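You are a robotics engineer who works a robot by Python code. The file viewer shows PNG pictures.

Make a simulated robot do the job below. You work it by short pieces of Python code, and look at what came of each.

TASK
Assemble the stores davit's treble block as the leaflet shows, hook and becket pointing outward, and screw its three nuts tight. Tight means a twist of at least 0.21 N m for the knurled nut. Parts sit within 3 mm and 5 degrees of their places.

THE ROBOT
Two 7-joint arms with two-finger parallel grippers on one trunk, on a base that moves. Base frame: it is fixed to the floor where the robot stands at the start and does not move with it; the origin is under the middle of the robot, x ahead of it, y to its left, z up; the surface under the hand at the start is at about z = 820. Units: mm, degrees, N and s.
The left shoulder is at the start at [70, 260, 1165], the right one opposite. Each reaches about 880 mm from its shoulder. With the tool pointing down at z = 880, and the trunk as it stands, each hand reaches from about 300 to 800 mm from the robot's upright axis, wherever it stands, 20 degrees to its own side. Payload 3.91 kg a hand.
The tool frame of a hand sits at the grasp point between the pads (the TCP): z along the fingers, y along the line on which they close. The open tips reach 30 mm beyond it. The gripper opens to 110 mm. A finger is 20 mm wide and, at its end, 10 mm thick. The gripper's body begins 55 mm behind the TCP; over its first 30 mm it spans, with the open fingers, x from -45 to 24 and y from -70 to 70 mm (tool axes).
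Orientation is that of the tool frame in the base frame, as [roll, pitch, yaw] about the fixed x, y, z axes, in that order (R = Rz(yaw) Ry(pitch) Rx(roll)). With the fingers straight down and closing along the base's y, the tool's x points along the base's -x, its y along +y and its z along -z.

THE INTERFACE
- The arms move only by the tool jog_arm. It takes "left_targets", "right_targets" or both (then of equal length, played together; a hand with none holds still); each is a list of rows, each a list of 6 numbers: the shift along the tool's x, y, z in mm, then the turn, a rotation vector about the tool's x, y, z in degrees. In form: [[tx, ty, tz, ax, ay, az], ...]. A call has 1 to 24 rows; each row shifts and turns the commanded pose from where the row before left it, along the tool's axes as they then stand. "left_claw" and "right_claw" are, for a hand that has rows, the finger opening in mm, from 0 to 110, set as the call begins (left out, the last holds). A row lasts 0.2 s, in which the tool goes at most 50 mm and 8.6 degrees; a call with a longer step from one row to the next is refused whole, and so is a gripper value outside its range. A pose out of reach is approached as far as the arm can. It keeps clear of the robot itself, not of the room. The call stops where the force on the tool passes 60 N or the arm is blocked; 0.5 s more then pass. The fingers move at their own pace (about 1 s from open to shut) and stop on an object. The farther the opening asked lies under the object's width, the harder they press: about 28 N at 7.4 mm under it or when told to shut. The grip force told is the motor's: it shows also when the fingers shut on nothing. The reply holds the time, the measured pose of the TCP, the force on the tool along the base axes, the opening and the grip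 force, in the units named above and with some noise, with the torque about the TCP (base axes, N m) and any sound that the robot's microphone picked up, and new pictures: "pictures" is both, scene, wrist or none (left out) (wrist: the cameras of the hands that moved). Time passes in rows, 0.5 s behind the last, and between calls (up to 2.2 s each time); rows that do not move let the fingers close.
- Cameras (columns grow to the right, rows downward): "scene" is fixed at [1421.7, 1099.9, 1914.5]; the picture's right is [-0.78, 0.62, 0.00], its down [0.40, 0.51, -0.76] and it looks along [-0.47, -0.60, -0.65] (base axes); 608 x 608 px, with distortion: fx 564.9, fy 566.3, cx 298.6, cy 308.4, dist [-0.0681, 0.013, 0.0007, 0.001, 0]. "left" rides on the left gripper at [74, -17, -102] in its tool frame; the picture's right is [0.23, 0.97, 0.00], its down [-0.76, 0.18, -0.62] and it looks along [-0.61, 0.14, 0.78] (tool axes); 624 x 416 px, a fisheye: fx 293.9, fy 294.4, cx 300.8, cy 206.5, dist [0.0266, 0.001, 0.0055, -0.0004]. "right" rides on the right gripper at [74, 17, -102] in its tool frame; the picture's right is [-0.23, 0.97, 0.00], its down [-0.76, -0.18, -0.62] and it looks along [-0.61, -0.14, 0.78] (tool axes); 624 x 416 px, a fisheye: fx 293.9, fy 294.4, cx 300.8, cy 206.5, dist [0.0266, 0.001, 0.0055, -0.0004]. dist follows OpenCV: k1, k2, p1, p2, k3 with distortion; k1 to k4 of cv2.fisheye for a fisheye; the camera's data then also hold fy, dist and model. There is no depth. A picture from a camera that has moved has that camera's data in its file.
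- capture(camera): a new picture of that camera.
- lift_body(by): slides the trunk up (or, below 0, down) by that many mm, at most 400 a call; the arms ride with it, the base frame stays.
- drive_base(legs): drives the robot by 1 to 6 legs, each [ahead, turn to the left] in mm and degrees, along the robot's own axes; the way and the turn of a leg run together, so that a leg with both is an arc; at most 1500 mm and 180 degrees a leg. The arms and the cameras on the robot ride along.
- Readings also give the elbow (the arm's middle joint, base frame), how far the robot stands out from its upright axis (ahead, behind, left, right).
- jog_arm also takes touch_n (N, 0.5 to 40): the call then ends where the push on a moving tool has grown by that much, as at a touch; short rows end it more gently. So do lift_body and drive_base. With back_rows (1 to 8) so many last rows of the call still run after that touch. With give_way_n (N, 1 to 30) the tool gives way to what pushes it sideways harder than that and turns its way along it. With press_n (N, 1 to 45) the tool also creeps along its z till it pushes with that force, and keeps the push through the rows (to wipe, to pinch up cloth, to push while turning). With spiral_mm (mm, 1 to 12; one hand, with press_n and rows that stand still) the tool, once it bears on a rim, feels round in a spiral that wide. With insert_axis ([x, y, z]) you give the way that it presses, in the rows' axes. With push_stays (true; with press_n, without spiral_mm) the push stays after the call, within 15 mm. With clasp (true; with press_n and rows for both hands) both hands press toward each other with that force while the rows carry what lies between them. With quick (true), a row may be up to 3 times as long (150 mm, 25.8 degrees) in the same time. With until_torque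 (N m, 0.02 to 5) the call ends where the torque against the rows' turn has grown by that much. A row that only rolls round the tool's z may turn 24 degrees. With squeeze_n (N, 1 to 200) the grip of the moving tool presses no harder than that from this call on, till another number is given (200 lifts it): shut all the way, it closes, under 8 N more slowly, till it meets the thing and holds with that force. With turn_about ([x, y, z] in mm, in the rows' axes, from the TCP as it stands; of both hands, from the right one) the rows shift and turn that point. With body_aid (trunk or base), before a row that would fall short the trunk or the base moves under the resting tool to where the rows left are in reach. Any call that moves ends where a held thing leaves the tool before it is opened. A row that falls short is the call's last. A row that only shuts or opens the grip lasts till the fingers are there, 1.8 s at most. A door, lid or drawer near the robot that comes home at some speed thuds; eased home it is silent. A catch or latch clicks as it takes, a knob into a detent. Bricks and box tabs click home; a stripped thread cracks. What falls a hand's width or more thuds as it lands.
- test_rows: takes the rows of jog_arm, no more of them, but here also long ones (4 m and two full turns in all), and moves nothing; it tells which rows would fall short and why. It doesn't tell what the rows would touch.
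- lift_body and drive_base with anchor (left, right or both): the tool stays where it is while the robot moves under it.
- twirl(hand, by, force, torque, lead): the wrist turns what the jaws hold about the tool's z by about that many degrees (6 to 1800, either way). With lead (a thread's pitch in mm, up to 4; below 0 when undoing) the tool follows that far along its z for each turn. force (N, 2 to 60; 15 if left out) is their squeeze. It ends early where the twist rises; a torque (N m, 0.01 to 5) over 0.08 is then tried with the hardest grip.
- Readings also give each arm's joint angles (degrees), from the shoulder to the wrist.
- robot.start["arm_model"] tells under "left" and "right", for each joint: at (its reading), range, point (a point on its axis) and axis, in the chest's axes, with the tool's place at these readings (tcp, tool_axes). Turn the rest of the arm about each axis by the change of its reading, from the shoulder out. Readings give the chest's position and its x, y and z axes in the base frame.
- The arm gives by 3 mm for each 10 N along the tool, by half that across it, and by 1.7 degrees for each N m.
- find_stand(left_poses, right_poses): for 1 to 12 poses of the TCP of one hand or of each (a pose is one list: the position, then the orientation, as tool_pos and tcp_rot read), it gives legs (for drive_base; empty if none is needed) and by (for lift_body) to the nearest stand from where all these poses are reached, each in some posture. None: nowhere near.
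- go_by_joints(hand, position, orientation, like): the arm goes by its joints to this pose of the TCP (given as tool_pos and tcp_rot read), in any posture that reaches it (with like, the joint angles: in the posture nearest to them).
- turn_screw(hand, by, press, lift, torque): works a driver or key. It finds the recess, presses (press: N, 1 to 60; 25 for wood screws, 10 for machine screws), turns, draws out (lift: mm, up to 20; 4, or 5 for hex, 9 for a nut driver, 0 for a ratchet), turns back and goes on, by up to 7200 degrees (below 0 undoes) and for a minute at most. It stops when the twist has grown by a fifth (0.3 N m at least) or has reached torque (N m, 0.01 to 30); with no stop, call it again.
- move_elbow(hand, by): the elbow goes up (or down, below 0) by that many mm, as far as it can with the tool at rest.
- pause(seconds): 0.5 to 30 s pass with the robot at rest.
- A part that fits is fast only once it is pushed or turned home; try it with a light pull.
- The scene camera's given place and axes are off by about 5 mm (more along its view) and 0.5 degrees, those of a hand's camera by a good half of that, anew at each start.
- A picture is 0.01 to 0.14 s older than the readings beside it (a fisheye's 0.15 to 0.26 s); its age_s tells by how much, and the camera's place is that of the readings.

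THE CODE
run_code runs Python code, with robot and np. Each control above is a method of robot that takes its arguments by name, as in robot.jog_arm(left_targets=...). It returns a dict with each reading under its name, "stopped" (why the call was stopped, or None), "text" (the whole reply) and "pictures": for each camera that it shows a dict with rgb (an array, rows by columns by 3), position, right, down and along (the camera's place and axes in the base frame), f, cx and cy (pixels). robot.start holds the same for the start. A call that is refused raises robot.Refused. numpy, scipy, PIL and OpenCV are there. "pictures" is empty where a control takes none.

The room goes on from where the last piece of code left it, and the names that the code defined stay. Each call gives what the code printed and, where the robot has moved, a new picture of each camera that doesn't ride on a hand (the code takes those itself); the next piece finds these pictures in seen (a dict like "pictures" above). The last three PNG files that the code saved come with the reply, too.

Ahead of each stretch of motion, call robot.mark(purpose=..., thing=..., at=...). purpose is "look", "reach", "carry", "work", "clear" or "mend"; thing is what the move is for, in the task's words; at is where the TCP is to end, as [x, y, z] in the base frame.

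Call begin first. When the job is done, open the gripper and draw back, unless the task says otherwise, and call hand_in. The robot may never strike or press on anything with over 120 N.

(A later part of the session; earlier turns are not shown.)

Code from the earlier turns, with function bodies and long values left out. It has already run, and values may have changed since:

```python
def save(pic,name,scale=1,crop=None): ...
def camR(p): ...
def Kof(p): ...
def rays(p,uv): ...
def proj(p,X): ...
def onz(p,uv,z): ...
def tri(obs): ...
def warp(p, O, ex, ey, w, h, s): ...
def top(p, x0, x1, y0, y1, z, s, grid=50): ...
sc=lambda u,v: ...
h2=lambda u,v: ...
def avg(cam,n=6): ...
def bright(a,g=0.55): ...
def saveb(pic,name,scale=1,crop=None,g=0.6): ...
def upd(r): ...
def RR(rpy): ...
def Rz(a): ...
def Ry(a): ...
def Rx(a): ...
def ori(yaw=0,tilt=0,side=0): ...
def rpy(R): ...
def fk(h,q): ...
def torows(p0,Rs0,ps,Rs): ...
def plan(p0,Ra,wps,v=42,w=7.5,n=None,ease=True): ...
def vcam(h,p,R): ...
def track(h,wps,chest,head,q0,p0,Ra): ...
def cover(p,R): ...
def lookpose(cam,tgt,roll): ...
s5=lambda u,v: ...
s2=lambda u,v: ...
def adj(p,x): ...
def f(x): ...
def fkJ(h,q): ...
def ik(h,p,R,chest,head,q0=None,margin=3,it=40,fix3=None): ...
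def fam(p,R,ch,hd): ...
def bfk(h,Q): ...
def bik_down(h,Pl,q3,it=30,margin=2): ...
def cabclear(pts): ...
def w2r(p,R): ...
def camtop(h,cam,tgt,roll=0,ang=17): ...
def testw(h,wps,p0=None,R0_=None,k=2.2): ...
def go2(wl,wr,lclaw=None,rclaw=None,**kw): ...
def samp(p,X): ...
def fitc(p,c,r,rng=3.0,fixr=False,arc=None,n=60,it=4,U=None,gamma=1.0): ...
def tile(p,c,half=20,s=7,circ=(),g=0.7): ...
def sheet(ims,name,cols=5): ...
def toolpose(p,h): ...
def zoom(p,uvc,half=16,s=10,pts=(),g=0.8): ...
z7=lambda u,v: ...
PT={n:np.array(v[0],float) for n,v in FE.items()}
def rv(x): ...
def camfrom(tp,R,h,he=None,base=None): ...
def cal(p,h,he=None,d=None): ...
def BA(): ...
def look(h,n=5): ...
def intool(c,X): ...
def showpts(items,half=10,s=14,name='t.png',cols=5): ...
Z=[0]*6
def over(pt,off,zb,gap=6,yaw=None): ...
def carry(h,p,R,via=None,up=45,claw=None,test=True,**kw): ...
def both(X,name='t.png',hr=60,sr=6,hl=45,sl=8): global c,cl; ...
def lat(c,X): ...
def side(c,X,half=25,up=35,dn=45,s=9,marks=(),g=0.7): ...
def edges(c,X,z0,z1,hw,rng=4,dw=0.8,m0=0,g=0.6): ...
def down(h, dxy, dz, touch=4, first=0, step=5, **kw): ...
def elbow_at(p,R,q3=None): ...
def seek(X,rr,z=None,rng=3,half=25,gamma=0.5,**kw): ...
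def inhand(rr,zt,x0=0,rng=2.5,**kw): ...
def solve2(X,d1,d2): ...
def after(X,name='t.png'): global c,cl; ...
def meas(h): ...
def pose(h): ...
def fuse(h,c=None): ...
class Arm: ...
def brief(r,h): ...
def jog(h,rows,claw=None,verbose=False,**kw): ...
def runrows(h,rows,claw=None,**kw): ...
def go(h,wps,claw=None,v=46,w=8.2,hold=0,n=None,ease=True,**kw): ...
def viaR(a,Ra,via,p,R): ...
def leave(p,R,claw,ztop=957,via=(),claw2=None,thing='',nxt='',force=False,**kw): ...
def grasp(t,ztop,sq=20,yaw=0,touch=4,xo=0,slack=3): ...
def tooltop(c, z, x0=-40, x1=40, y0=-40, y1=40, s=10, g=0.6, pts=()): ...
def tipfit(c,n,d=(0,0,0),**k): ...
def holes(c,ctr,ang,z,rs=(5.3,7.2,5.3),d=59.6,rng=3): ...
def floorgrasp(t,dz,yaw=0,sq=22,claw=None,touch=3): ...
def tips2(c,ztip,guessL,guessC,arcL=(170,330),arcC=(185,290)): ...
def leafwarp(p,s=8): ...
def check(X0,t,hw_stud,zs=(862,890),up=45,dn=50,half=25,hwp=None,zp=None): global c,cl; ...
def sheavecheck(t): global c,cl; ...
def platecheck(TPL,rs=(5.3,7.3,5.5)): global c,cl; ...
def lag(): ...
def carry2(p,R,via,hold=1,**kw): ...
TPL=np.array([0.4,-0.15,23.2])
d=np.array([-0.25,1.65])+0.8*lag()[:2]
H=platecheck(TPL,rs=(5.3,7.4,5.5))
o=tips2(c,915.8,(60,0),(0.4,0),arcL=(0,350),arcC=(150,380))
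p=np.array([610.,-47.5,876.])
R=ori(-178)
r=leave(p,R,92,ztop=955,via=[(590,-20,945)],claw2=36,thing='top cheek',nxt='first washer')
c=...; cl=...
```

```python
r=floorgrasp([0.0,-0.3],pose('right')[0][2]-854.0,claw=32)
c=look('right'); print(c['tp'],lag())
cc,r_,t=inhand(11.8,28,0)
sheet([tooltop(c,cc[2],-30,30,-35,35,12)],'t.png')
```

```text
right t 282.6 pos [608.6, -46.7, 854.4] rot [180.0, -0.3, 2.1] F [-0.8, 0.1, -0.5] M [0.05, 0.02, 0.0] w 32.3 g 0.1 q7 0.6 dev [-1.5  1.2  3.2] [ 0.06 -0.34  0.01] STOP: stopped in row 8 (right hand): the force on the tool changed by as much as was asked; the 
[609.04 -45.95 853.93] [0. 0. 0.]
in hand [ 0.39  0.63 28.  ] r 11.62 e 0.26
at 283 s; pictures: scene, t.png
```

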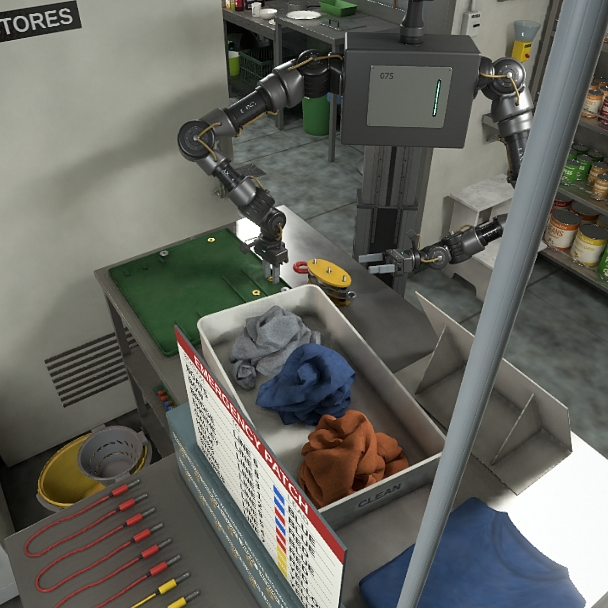

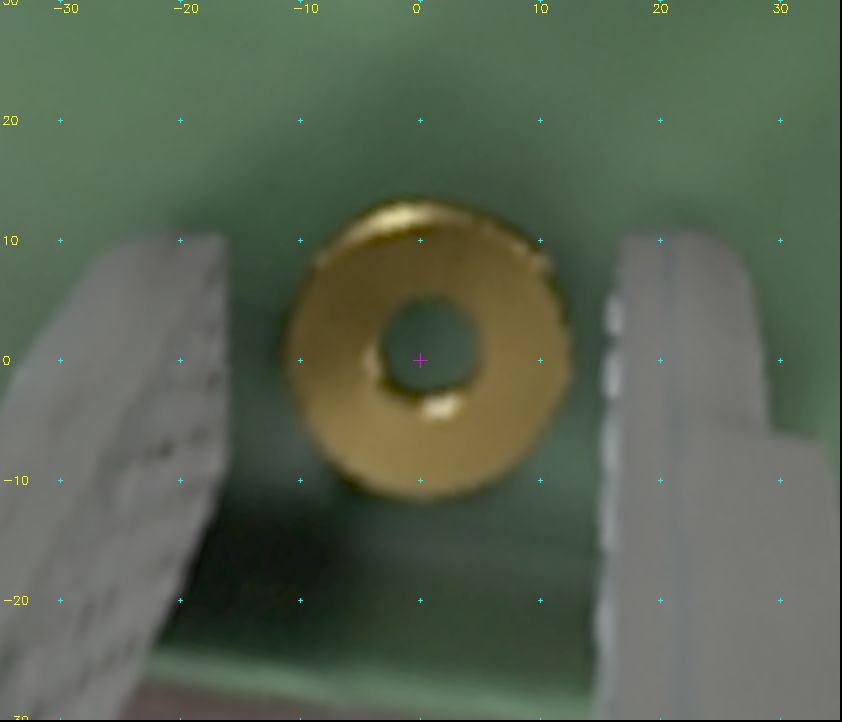

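```python
r=jog('right',[[0,0.5,0.7],Z],claw=0)
robot.mark(purpose='carry',thing='first washer',at=[518.1,50.3,930.])
r=jog('right',[[0,0,-2],[0,0,-4],[0,0,-8],[0,0,-10]])
c=look('right',8)
cc,r_,t=inhand(11.7,28,0.4)
a,ra,e=fitc(c,cc,4.4,rng=1.5,gamma=0.5); print(intool(c,a),ra,e)
sheet([tooltop(c,cc[2],-20,20,-25,25,18)],'t.png')
```

```text
right t 283.6 pos [610.2, -47.6, 854.3] rot [-179.9, -0.3, 2.1] F [-0.6, 0.1, 1.0] M [0.02, 0.01, 0.01] w 21.4 g 27.9 q7 0.3 dev [ 1.2 -0.1  0.2] [ 0.12 -0.3  -0.03] STOP: None
right t 284.7 pos [610.7, -48.2, 878.9] rot [-179.9, -0.3, 2.1] F [1.2, 0.0, 0.5] M [-0.01, 0.03, -0.04] w 21.4 g 28.1 q7 3.6 dev [ 1.1 -1.2  1.4] [ 0.09 -0.22 -0.01] STOP: None
in hand [ 0.09 -0.19 28.  ] r 11.23 e 0.32
[ 0.66 -0.01 28.  ] 4.619999900200726 0.1299424640540349
at 285 s; pictures: scene, t.png
```

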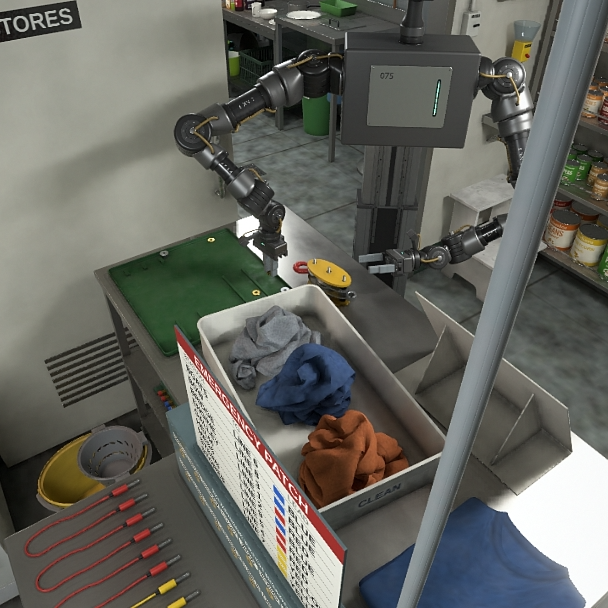

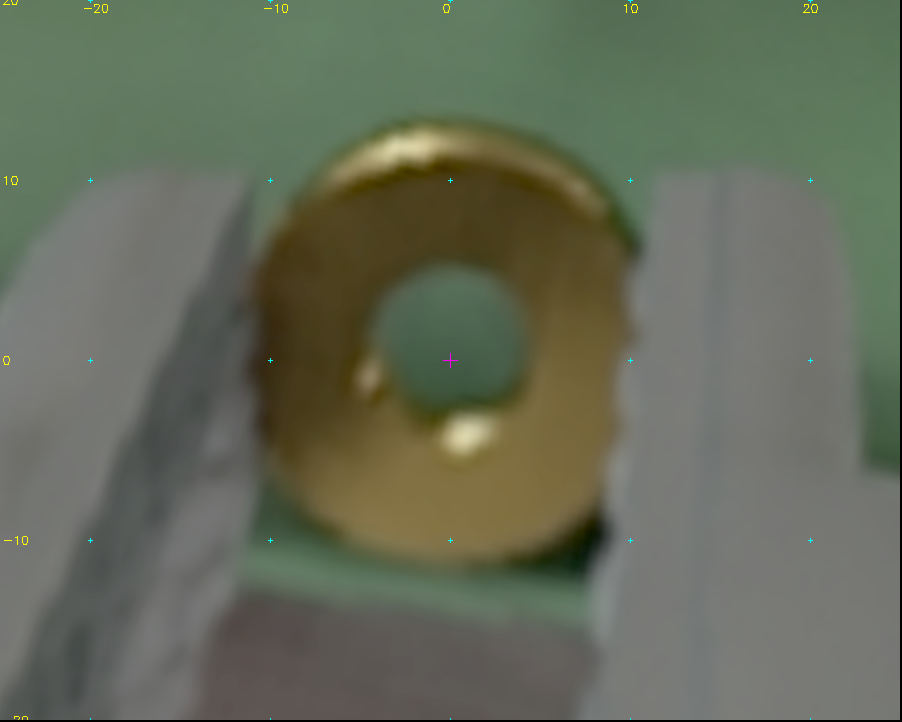

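```python
TW=np.array([0.45,-0.1,28]); YW=-178
def wcheck(X0,TW,hw=11.7,zb=30):
    global c,cl
    c=look('right',8); cl=look('left',8)
    pc=c['tp']+c['R']@TW
    ml=[edges(cl,X0,904,912,4.1,rng=3)]
    print('part at',pc,'X0-part',(X0-pc)[:2],'left stud',ml,'lat',lat(cl,X0)[0],lat(c,X0)[0],'lag',lag())
    sheet([tooltop(c,X0[2],-20,25,-20,20,16,pts=[TW]),side(cl,X0,24,up=22,dn=23,s=16,marks=ml)],'t.png'); return pc
pS,RS=over(PT['tR'],TW,30,gap=4,yaw=YW); print(pS)
r=carry2(pS,RS,[(595,-30,920),(545,25,955)],hold=2)
if r: pc=wcheck(PT['tR'],TW)
```

```text
[517.61  50.13 949.58]
right t 286.3 pos [516.7, 49.7, 949.1] rot [179.9, -0.1, 2.0] F [-0.1, 0.2, -0.1] M [0.0, 0.02, -0.01] w 21.4 g 28.0 q7 52.5 dev [-0.5 -0.2 -0.7] [-0.18 -0.14 -0.07] STOP: None
elbow [733.5, -27.2, 1280.6]
part at [518.02  50.21 920.62] X0-part [0.04 0.03] left stud [(np.float64(-0.05), np.float64(3.3), 904, 912)] lat [-0.6 -0.8  0. ] [0.21 0.98 0.  ] lag [-0.31 -0.1  -0.43]
at 286 s; pictures: scene, t.png
```

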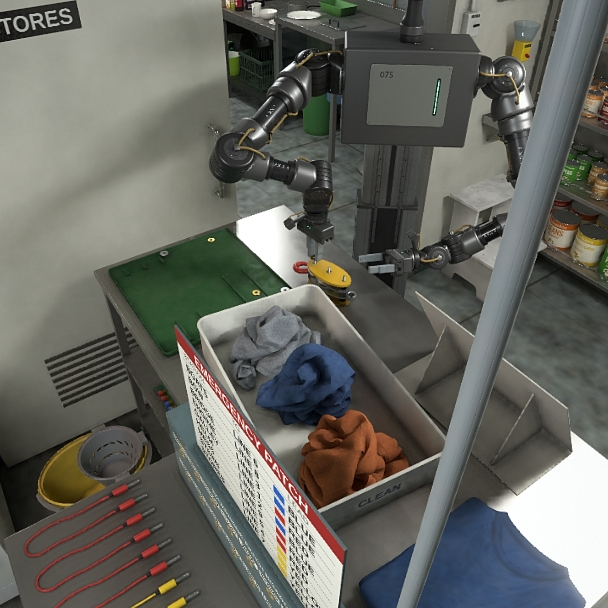

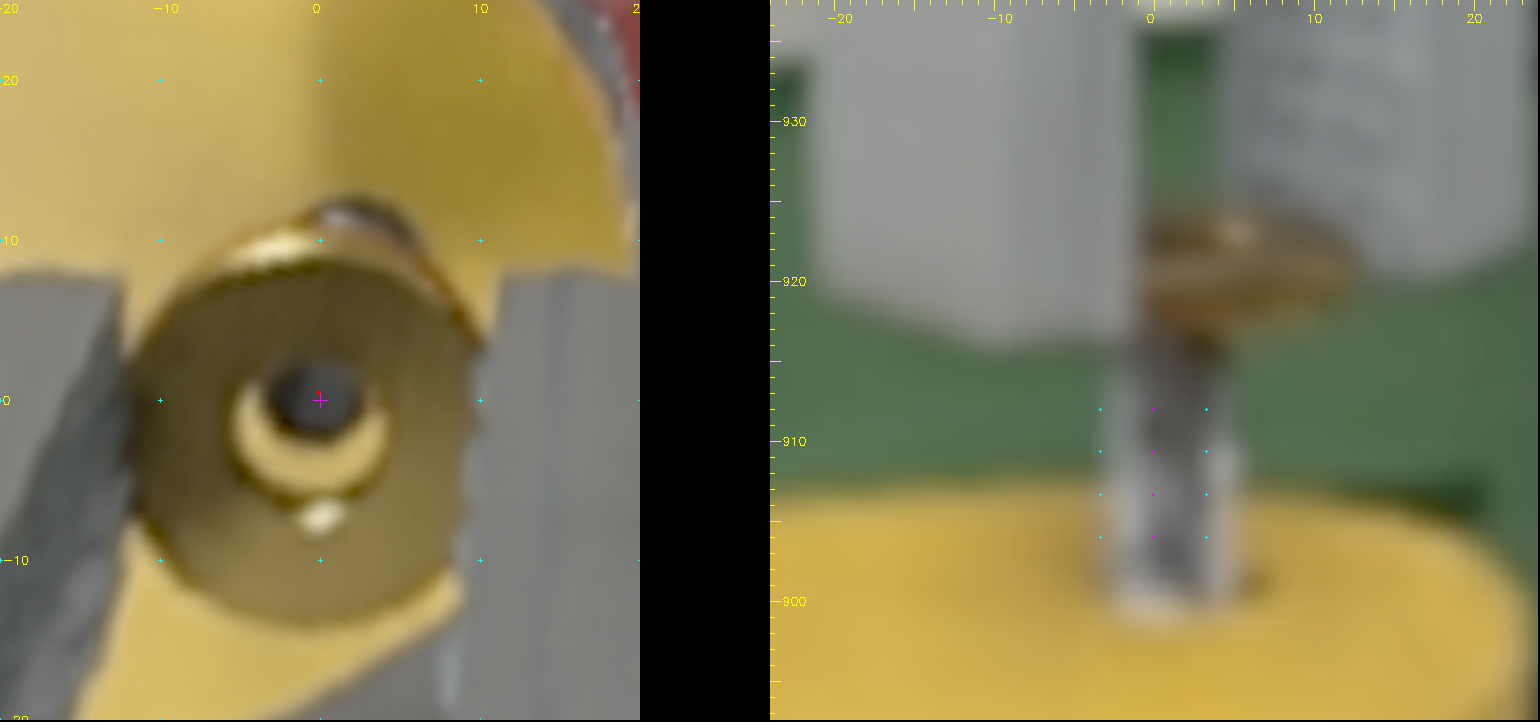

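```python
p,R=pose('right'); dl=0.6*lag()[:2]
rows=[R.T@np.array([dl[0],dl[1],-1.5]),[0,0,1.5],[0,0,2],[0,0,2]]+[[0,0,4]]*3+[[0,0,2]]*2
r=jog('right',rows,touch_n=3)
pc=wcheck(PT['tR'],TW)
```

```text
right t 288.6 pos [517.8, 50.0, 930.3] rot [179.8, -0.1, 2.1] F [-0.4, 0.5, 1.4] M [0.04, 0.03, 0.04] w 21.4 g 27.9 q7 48.1 dev [-0.1  0.6  4.1] [-0.09 -0.06  0.04] STOP: stopped in row 9 (right hand): the force on the tool changed by as much as was asked; the 
part at [516.96  51.24 902.5 ] X0-part [ 1.1 -1. ] left stud [(np.float64(2.95), np.float64(3.85), 904, 912)] lat [-0.6 -0.8  0. ] [0.2  0.98 0.  ] lag [ 0. -0.  0.]
at 289 s; pictures: scene, t.png
```

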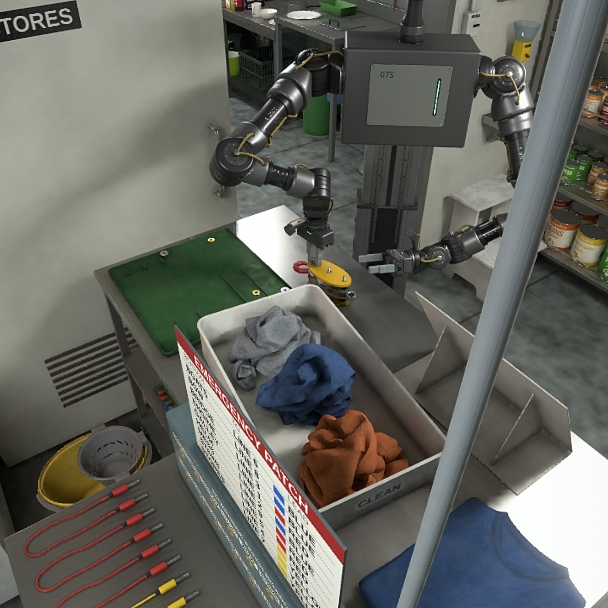

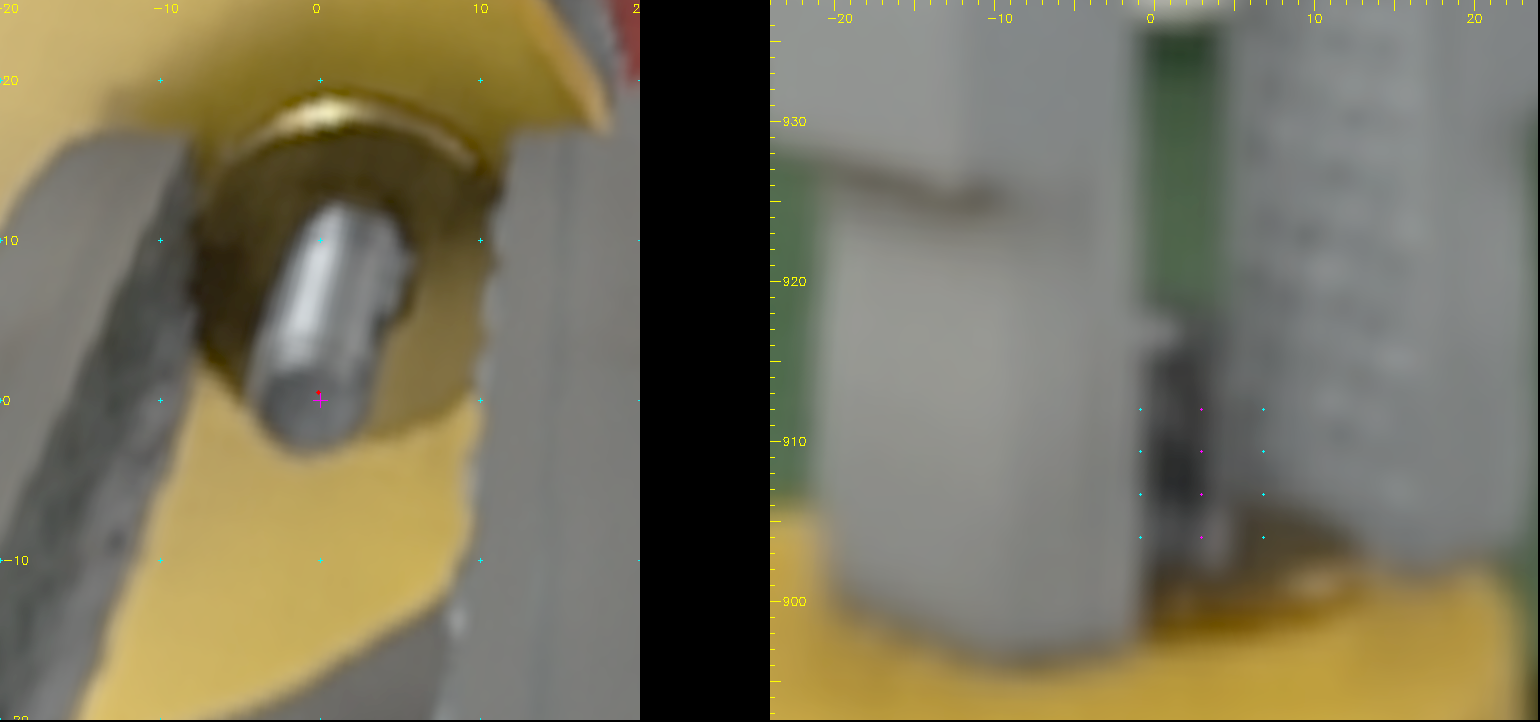

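```python
p=np.array([685.5,-22.3,876.]); R=ori(-182)
r=leave(p,R,34,ztop=953,via=[(620,5,940)],thing='first washer',nxt='second washer')
if r:
    c=look('right'); cl=look('left')
    cc,r_=seek(np.array([685.5,-22.3,826.]),11.8,rng=3); t=intool(c,cc)
    sheet([tooltop(c,826,-40,40,-45,45,9),side(cl,PT['tC'],90,up=25,dn=95,s=5)],'t.png'); print(lag())
```

```text
every row is in reach (array([  67.,   59., -117.,  106.,  -47.,  -23.,    0.]), np.float64(0.1), array([ 744., -193., 1296.]), 329)
right t 291.5 pos [687.8, -21.5, 875.1] rot [180.0, 0.2, -1.5] F [-0.3, -0.1, 0.2] M [0.03, 0.0, 0.02] w 34.4 g 0.0 q7 -0.8 dev [ 2.1  1.8 -1.3] [-0.    0.16  0.44] STOP: None
elbow [744.7, -196.5, 1292.2] chest [144.7, 0.3, 1389.4]
found [687.04 -20.51 826.  ] r 11.68 e 0.22 tool [-0.23  1.06 48.35]
[ 1.26  1.1  -0.77]
at 292 s; pictures: scene, t.png
```

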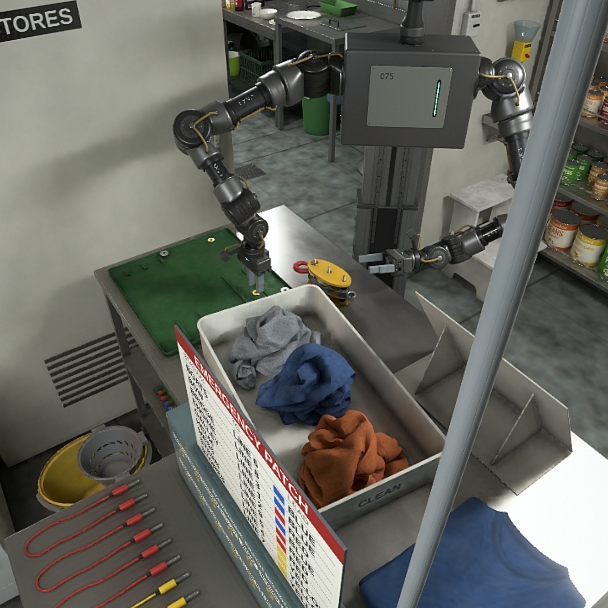

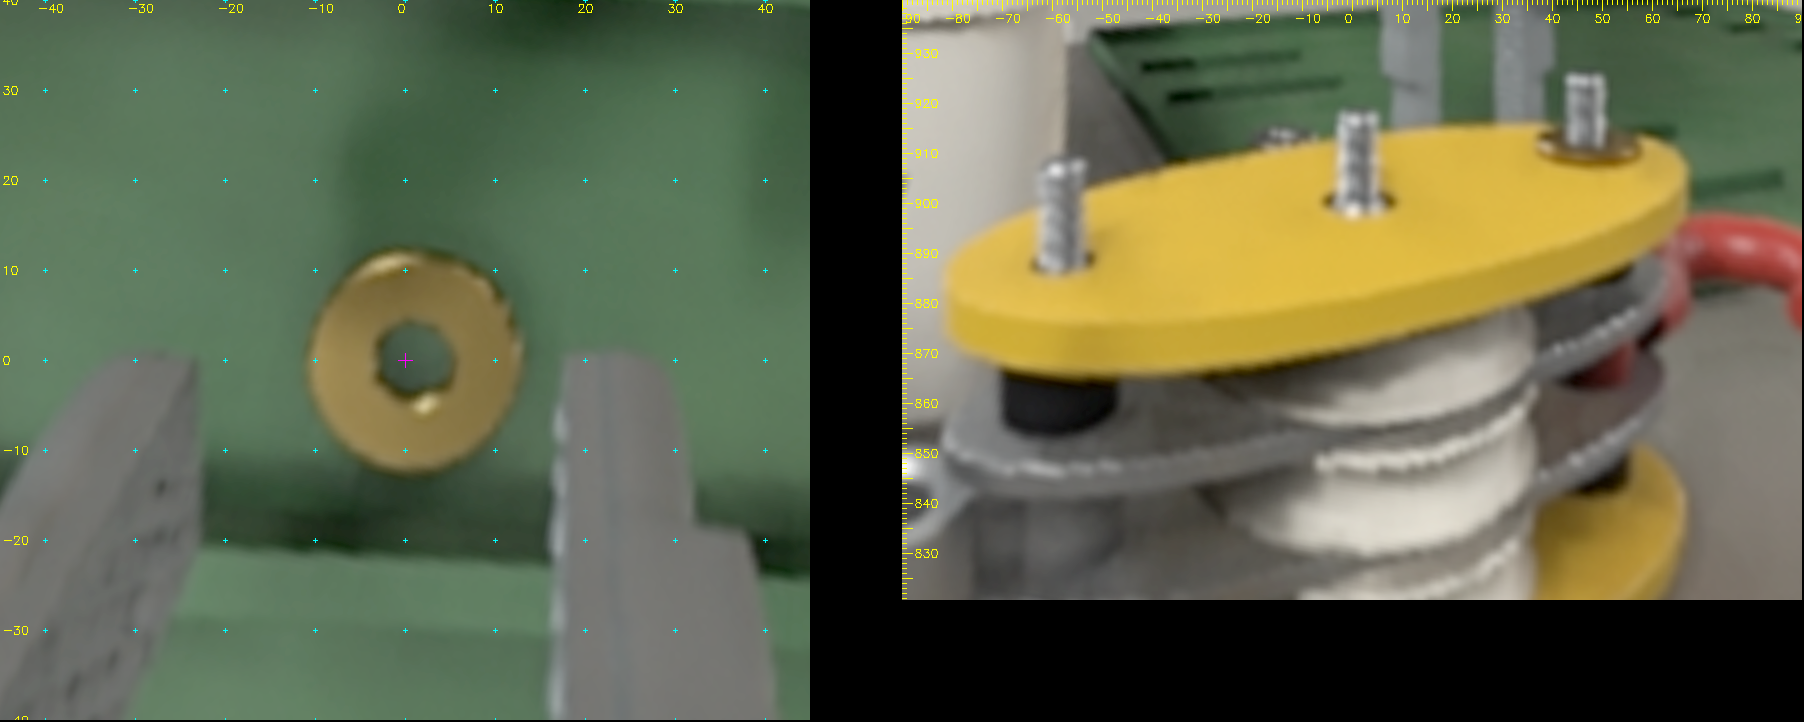

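```python
dl=pose('right')[1].T@(0.6*lag())
r=floorgrasp([t[0]-0.3+dl[0],t[1]-0.3+dl[1]],pose('right')[0][2]-854.0,claw=32)
c=look('right'); print(c['tp'],lag())
cc,r_,t=inhand(11.8,28,0)
sheet([tooltop(c,cc[2],-30,30,-35,35,12)],'t.png')
```

```text
right t 293.9 pos [687.0, -22.5, 853.8] rot [180.0, 0.2, -1.6] F [-0.3, 0.0, 0.6] M [0.03, 0.0, 0.01] w 32.7 g 0.1 q7 -2.8 dev [ 0.4 -0.4  3.4] [-0.02  0.14  0.22] STOP: stopped in row 8 (right hand): the force on the tool changed by as much as was asked; the 
[686.91 -22.11 855.06] [ 0. -0.  0.]
in hand [ 0.22 -0.07 28.  ] r 11.93 e 0.19
at 294 s; pictures: scene, t.png
```

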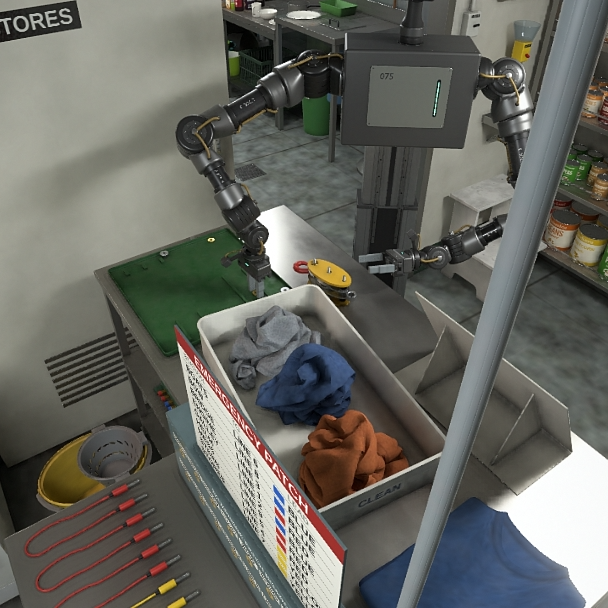

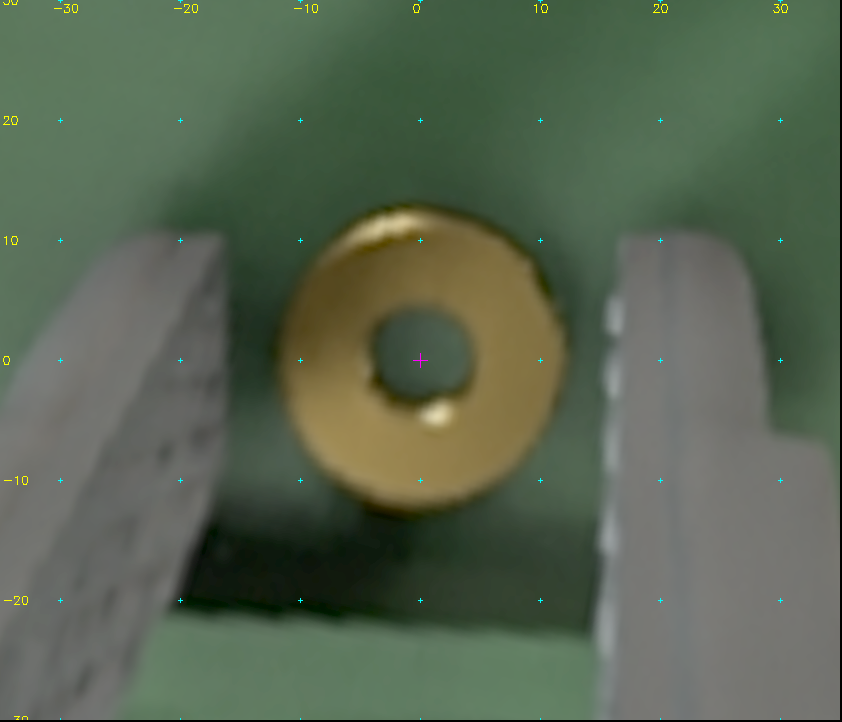

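```python
r=jog('right',[[0,0,0.7],Z],claw=0)
robot.mark(purpose='carry',thing='second washer',at=[512.6,109.6,930.])
r=jog('right',[[0,0,-2],[0,0,-4],[0,0,-8],[0,0,-10]])
c=look('right',8)
cc,r_,t=inhand(11.7,28,0.2)
a,ra,e=fitc(c,cc,4.4,rng=1.5,gamma=0.5); ta=intool(c,a); print(ta,ra,e)
sheet([tooltop(c,cc[2],-20,20,-25,25,18)],'u.png')
if 20<r['right_gripper_width']<23 and abs(ra-4.6)<0.5 and abs(ta[0]-0.4)<1.2:
    TW=np.array([ta[0]-0.25,-0.1,28]); YW=-180
    pS,RS=over(PT['tC'],TW,30,gap=4,yaw=YW); print(pS)
    r=carry2(pS,RS,[(650,0,920),(550,80,956)],hold=2)
    if r: pc=wcheck(PT['tC'],TW)
```

```text
right t 294.6 pos [686.8, -22.4, 853.8] rot [-180.0, 0.0, -1.6] F [0.0, -2.0, 3.3] M [-0.01, -0.04, -0.04] w 21.4 g 28.4 q7 -2.6 dev [-0.8  0.2 -0.2] [-0.01 -0.03  0.22] STOP: None
right t 295.9 pos [685.1, -21.4, 877.1] rot [-180.0, 0.2, -1.6] F [0.2, 0.6, -0.7] M [0.02, -0.01, -0.02] w 21.4 g 28.3 q7 -0.5 dev [-1.3  0.7 -0.5] [0.   0.12 0.18] STOP: None
in hand [-1.05 -0.33 28.  ] r 11.27 e 0.3
[-0.29 -0.17 28.  ] 4.456218226052041 0.14791895758854282
[513.14 109.51 949.73]
right t 297.7 pos [514.8, 107.1, 950.3] rot [-179.9, 0.0, -0.1] F [0.1, -0.4, 0.4] M [0.0, -0.02, 0.01] w 21.4 g 28.0 q7 54.4 dev [ 1.7 -1.8  0.4] [ 0.08  0.02 -0.15] STOP: None
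elbow [721.7, 22.5, 1292.6]
part at [514.23 108.5  921.87] X0-part [-1.64  1.11] left stud [(np.float64(1.25), np.float64(3.3), 904, 912)] lat [-0.43 -0.9   0.  ] [0.26 0.97 0.  ] lag [ 1.   -1.07  0.21]
at 298 s; pictures: scene, u.png, t.png
```

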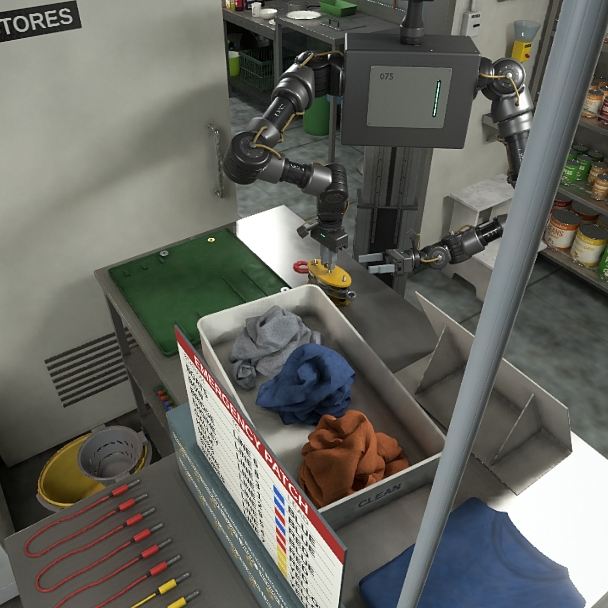

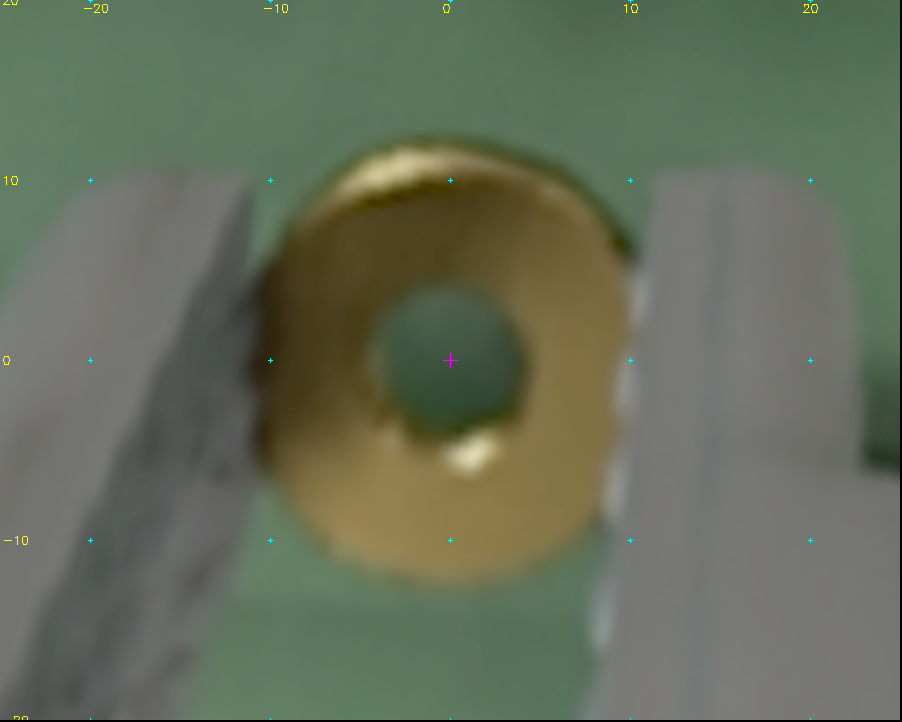

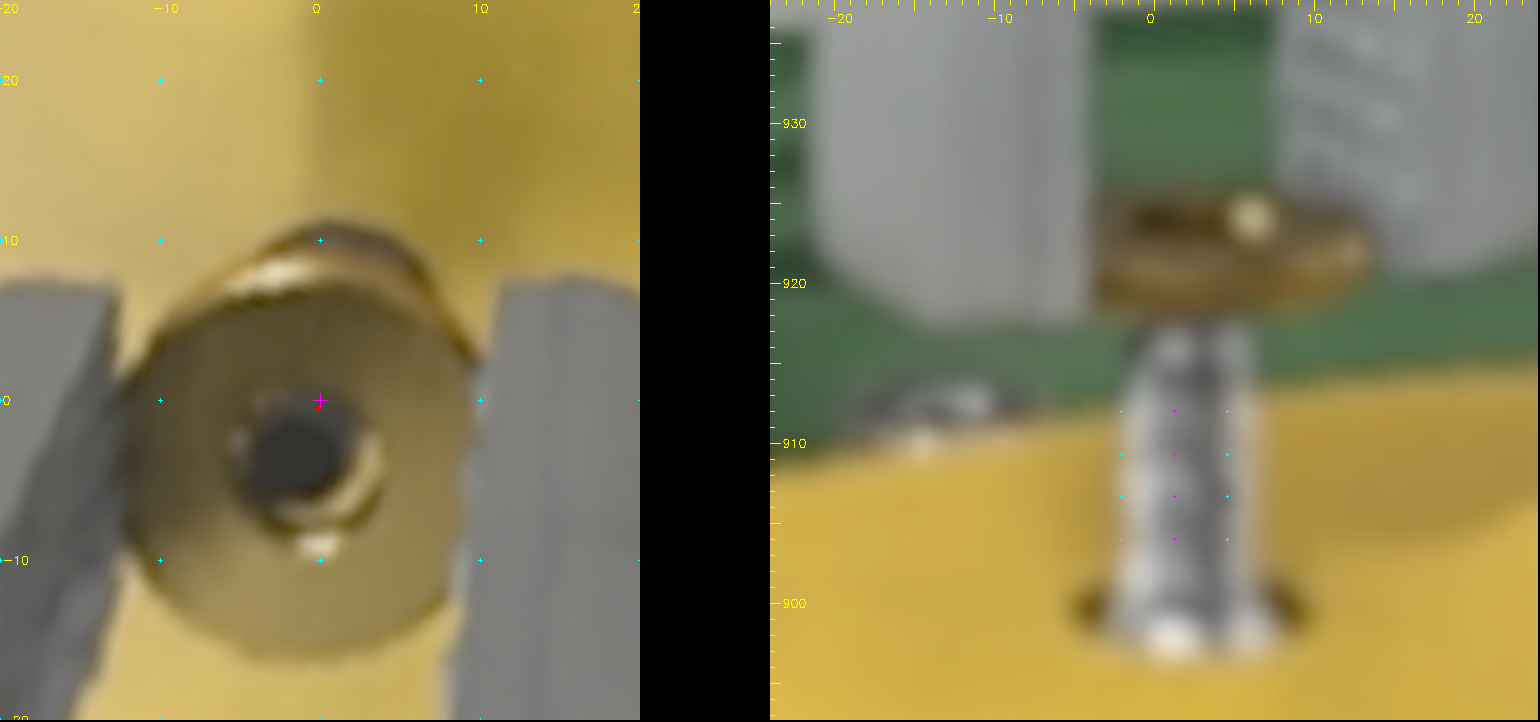

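```python
p,R=pose('right'); d=np.array([-3.0,1.4])+0.6*lag()[:2]
r=jog('right',[R.T@np.array([d[0],d[1],-1.5]),Z])
pc=wcheck(PT['tC'],TW)
```

```text
right t 298.3 pos [514.3, 110.6, 948.3] rot [-179.9, 0.0, 0.0] F [-0.4, -0.9, 0.4] M [-0.03, -0.01, -0.01] w 21.4 g 27.9 q7 54.5 dev [ 2.1  1.6 -0.1] [ 0.03  0.03 -0.02] STOP: None
part at [512.14 111.73 920.28] X0-part [ 0.45 -2.12] left stud [(np.float64(0.55), np.float64(3.3), 904, 912)] lat [-0.43 -0.9   0.  ] [0.22 0.98 0.  ] lag [ 1.27  0.93 -0.05]
at 298 s; pictures: scene, t.png
```

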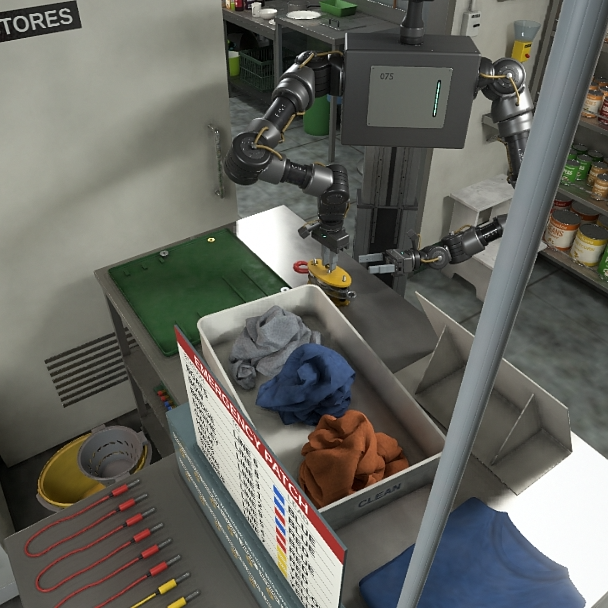

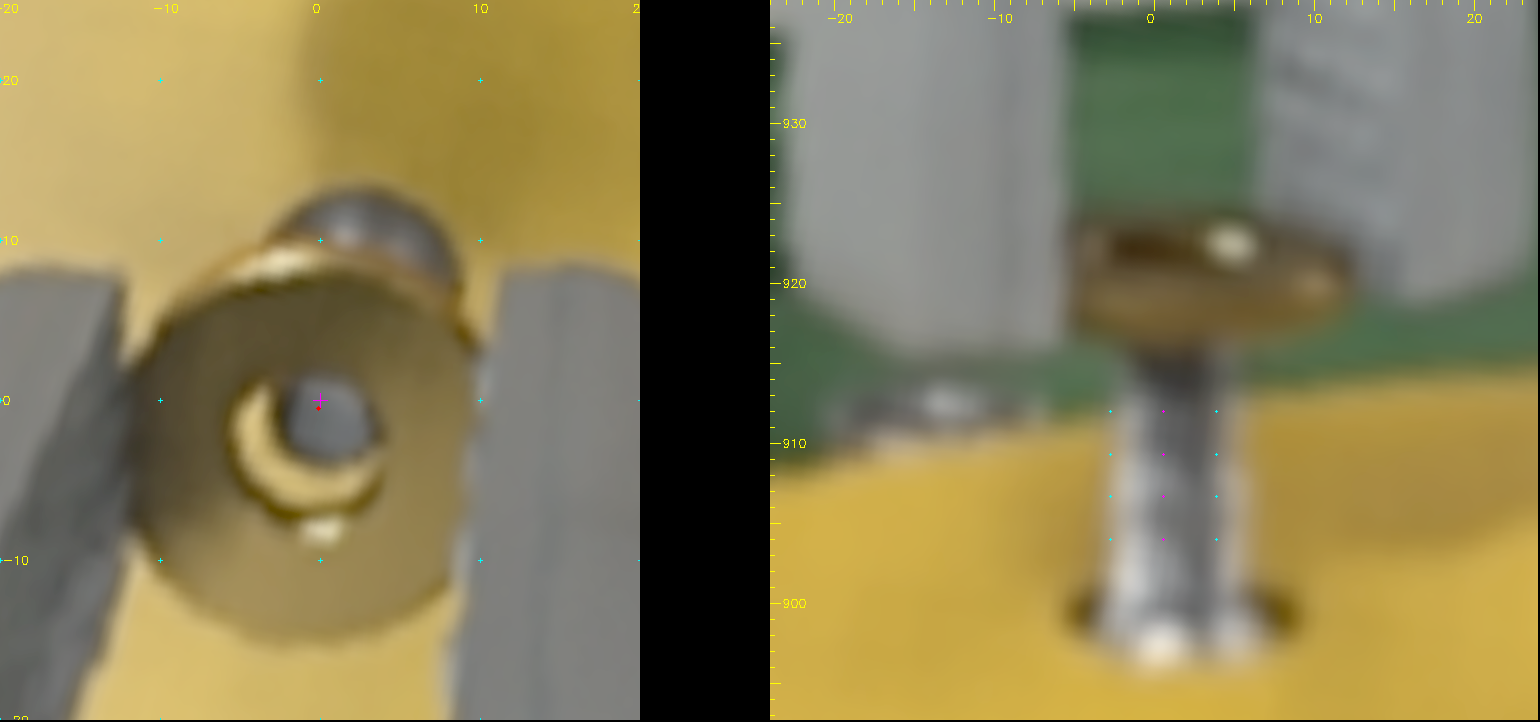

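```python
p,R=pose('right')
rows=[R.T@np.array([-0.1,-0.7,-0.7]),[0,0,1],[0,0,1.5],[0,0,2]]+[[0,0,4]]*3+[[0,0,2]]*2
r=jog('right',rows,touch_n=3)
pc=wcheck(PT['tC'],TW)
```

```text
right t 300.7 pos [511.8, 110.2, 929.9] rot [-179.9, 0.0, 0.0] F [0.5, 0.6, 0.3] M [-0.02, 0.01, 0.01] w 21.4 g 28.2 q7 51.4 dev [-0.7  1.   2.7] [ 0.06  0.01 -0.07] STOP: stopped in row 9 (right hand): the force on the tool changed by as much as was asked; the 
part at [510.43 110.92 901.77] X0-part [ 2.17 -1.31] left stud [(np.float64(0.85), np.float64(3.4), 904, 912)] lat [-0.43 -0.9   0.  ] [0.24 0.97 0.  ] lag [ 0. -0.  0.]
at 301 s; pictures: scene, t.png
```

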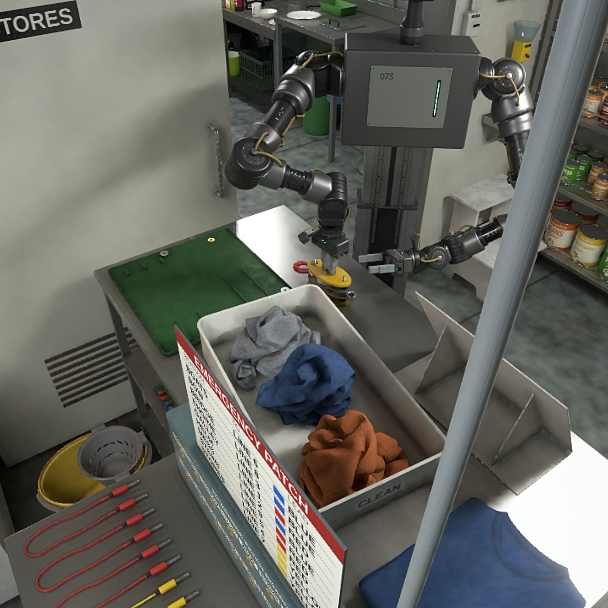

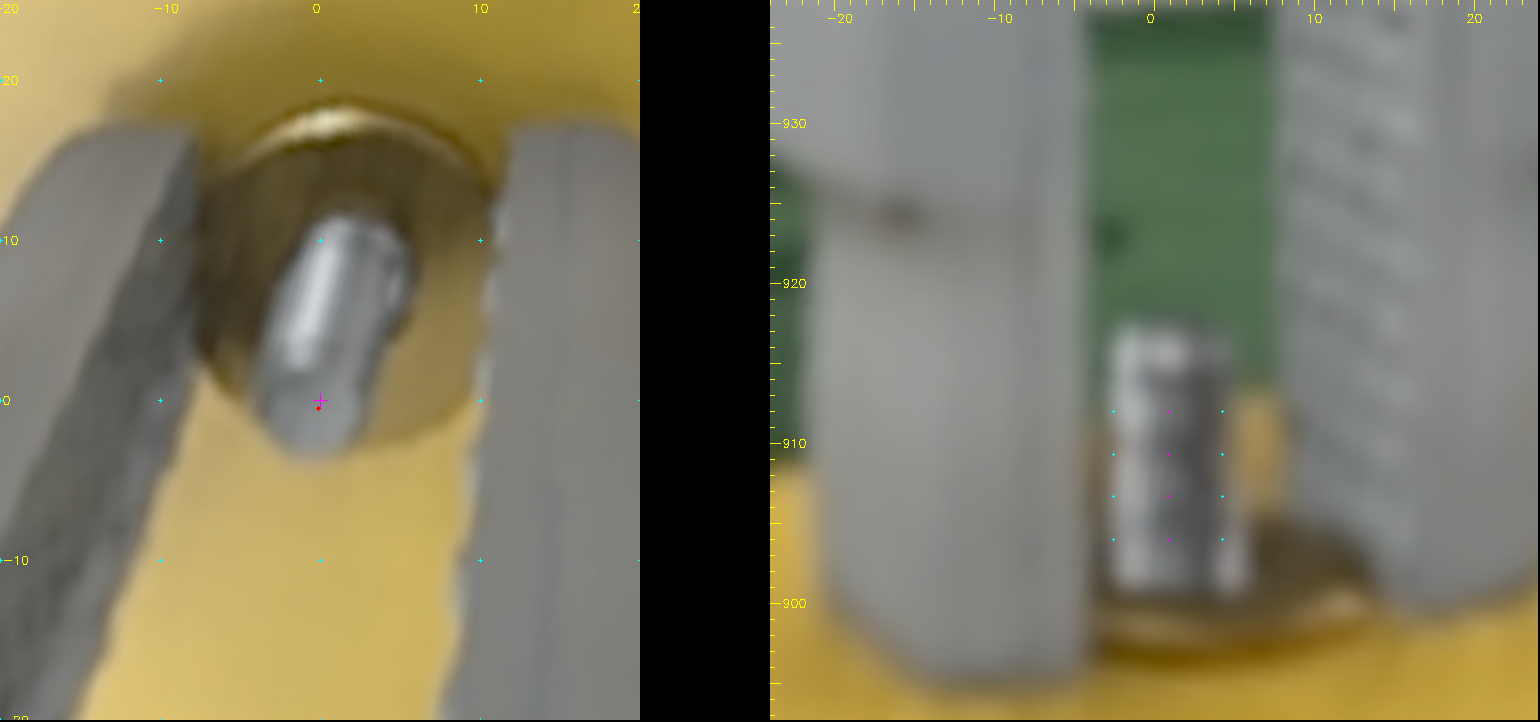

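```python
p=np.array([640.,-350.,876.]); R=ori(-97)
r=leave(p,R,34,ztop=954,via=[(575,0,955),(632,-300,910)],thing='second washer',nxt='third washer')
if r:
    c=look('right'); cl=look('left')
    cc,r_=seek(np.array([640,-350,826.]),11.8,rng=4); t=intool(c,cc)
    sheet([tooltop(c,826,-40,40,-45,45,9),side(cl,PT['tC'],90,up=25,dn=95,s=5)],'t.png'); print(lag())
```

```text
every row is in reach (array([  30.,   93., -117.,  105.,   -3.,  -13., -126.]), np.float64(0.0), array([ 659., -386., 1374.]), 128)
right t 304.8 pos [641.7, -350.6, 876.2] rot [-179.9, 0.1, 83.0] F [-0.7, 0.3, -0.1] M [0.0, -0.02, 0.03] w 34.4 g 0.1 q7 -126.3 dev [ 1.9 -1.   0.6] [-0.07  0.15 -0.07] STOP: None
elbow [656.7, -389.4, 1374.4] chest [145.7, 0.1, 1393.2]
found [ 639.23 -354.58  826.  ] r 11.94 e 0.21 tool [-3.41 -2.2  51.07]
[ 1.11 -0.61  0.38]
at 305 s; pictures: scene, t.png
```

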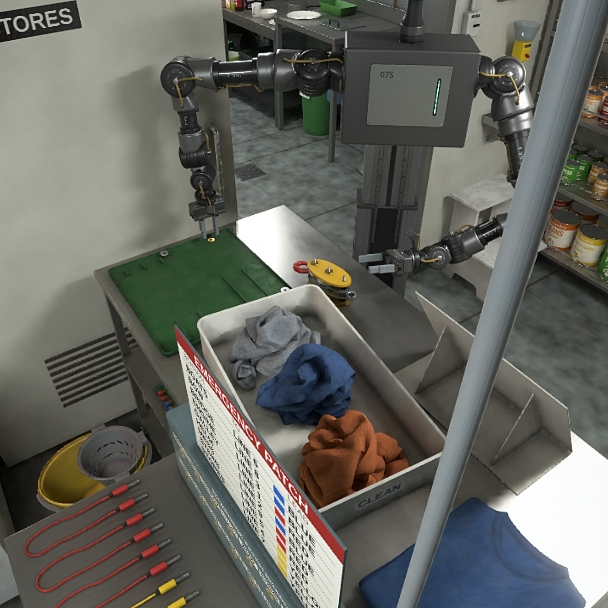

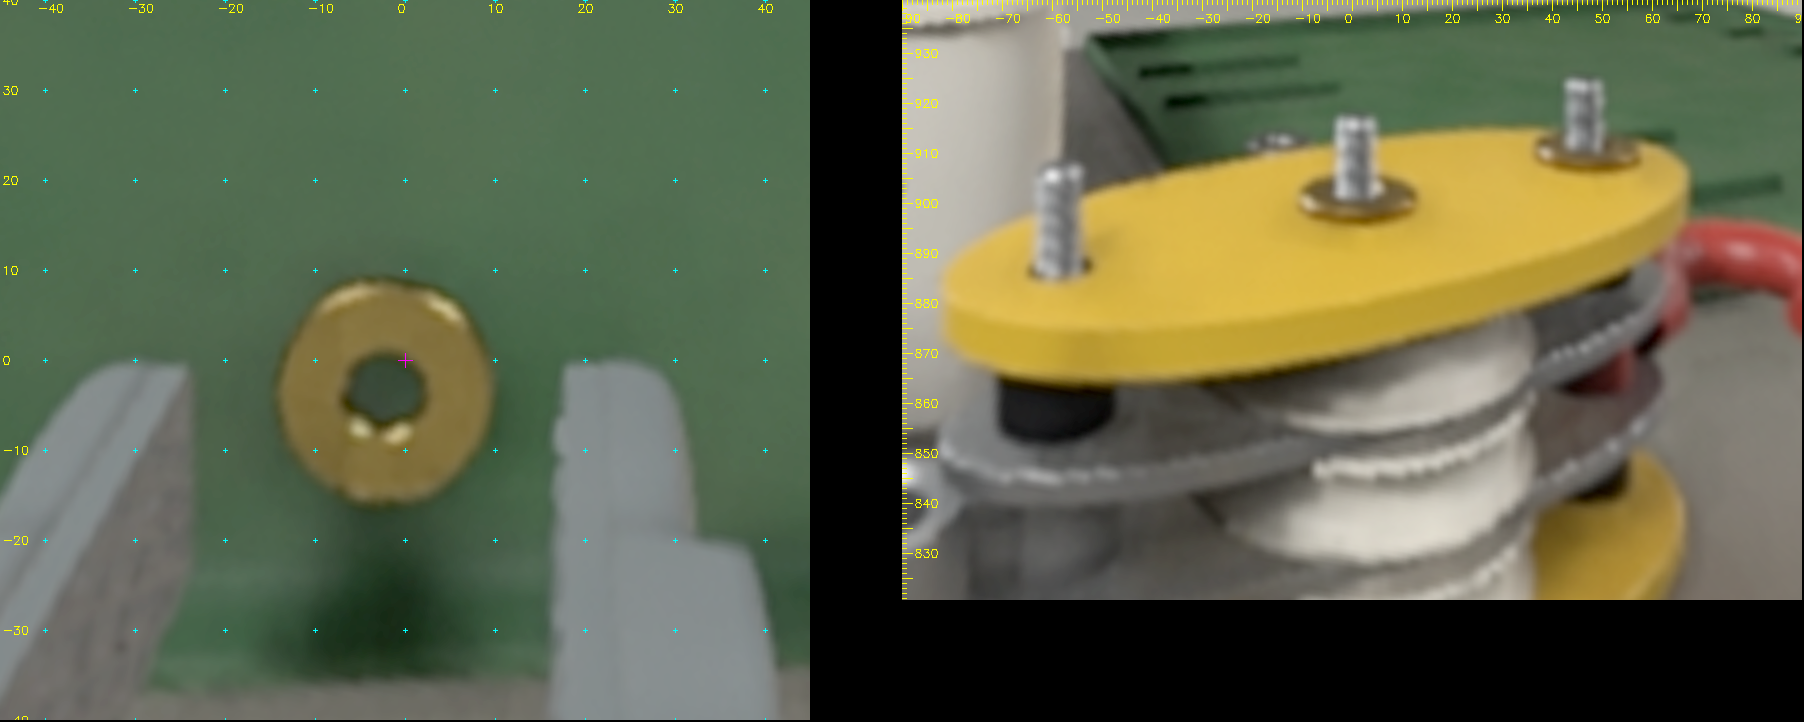

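```python
dl=pose('right')[1].T@(0.6*lag())
r=floorgrasp([t[0]+dl[0],t[1]-0.3+dl[1]],pose('right')[0][2]-854.0,claw=32)
c=look('right'); print(c['tp'],lag())
cc,r_,t=inhand(11.8,28,0)
sheet([tooltop(c,cc[2],-30,30,-35,35,12)],'t.png')
```

```text
right t 307.2 pos [639.1, -354.0, 853.7] rot [-179.9, 0.0, 82.9] F [-0.4, -1.0, -0.1] M [-0.02, 0.0, 0.0] w 32.3 g 0.1 q7 -124.4 dev [ 0.  -0.6  3.1] [ 0.01  0.17 -0.14] STOP: stopped in row 8 (right hand): the force on the tool changed by as much as was asked; the 
[ 638.51 -355.01  854.56] [0. 0. 0.]
in hand [ 0.55  0.64 27.99] r 12.11 e 0.13
at 307 s; pictures: scene, t.png
```

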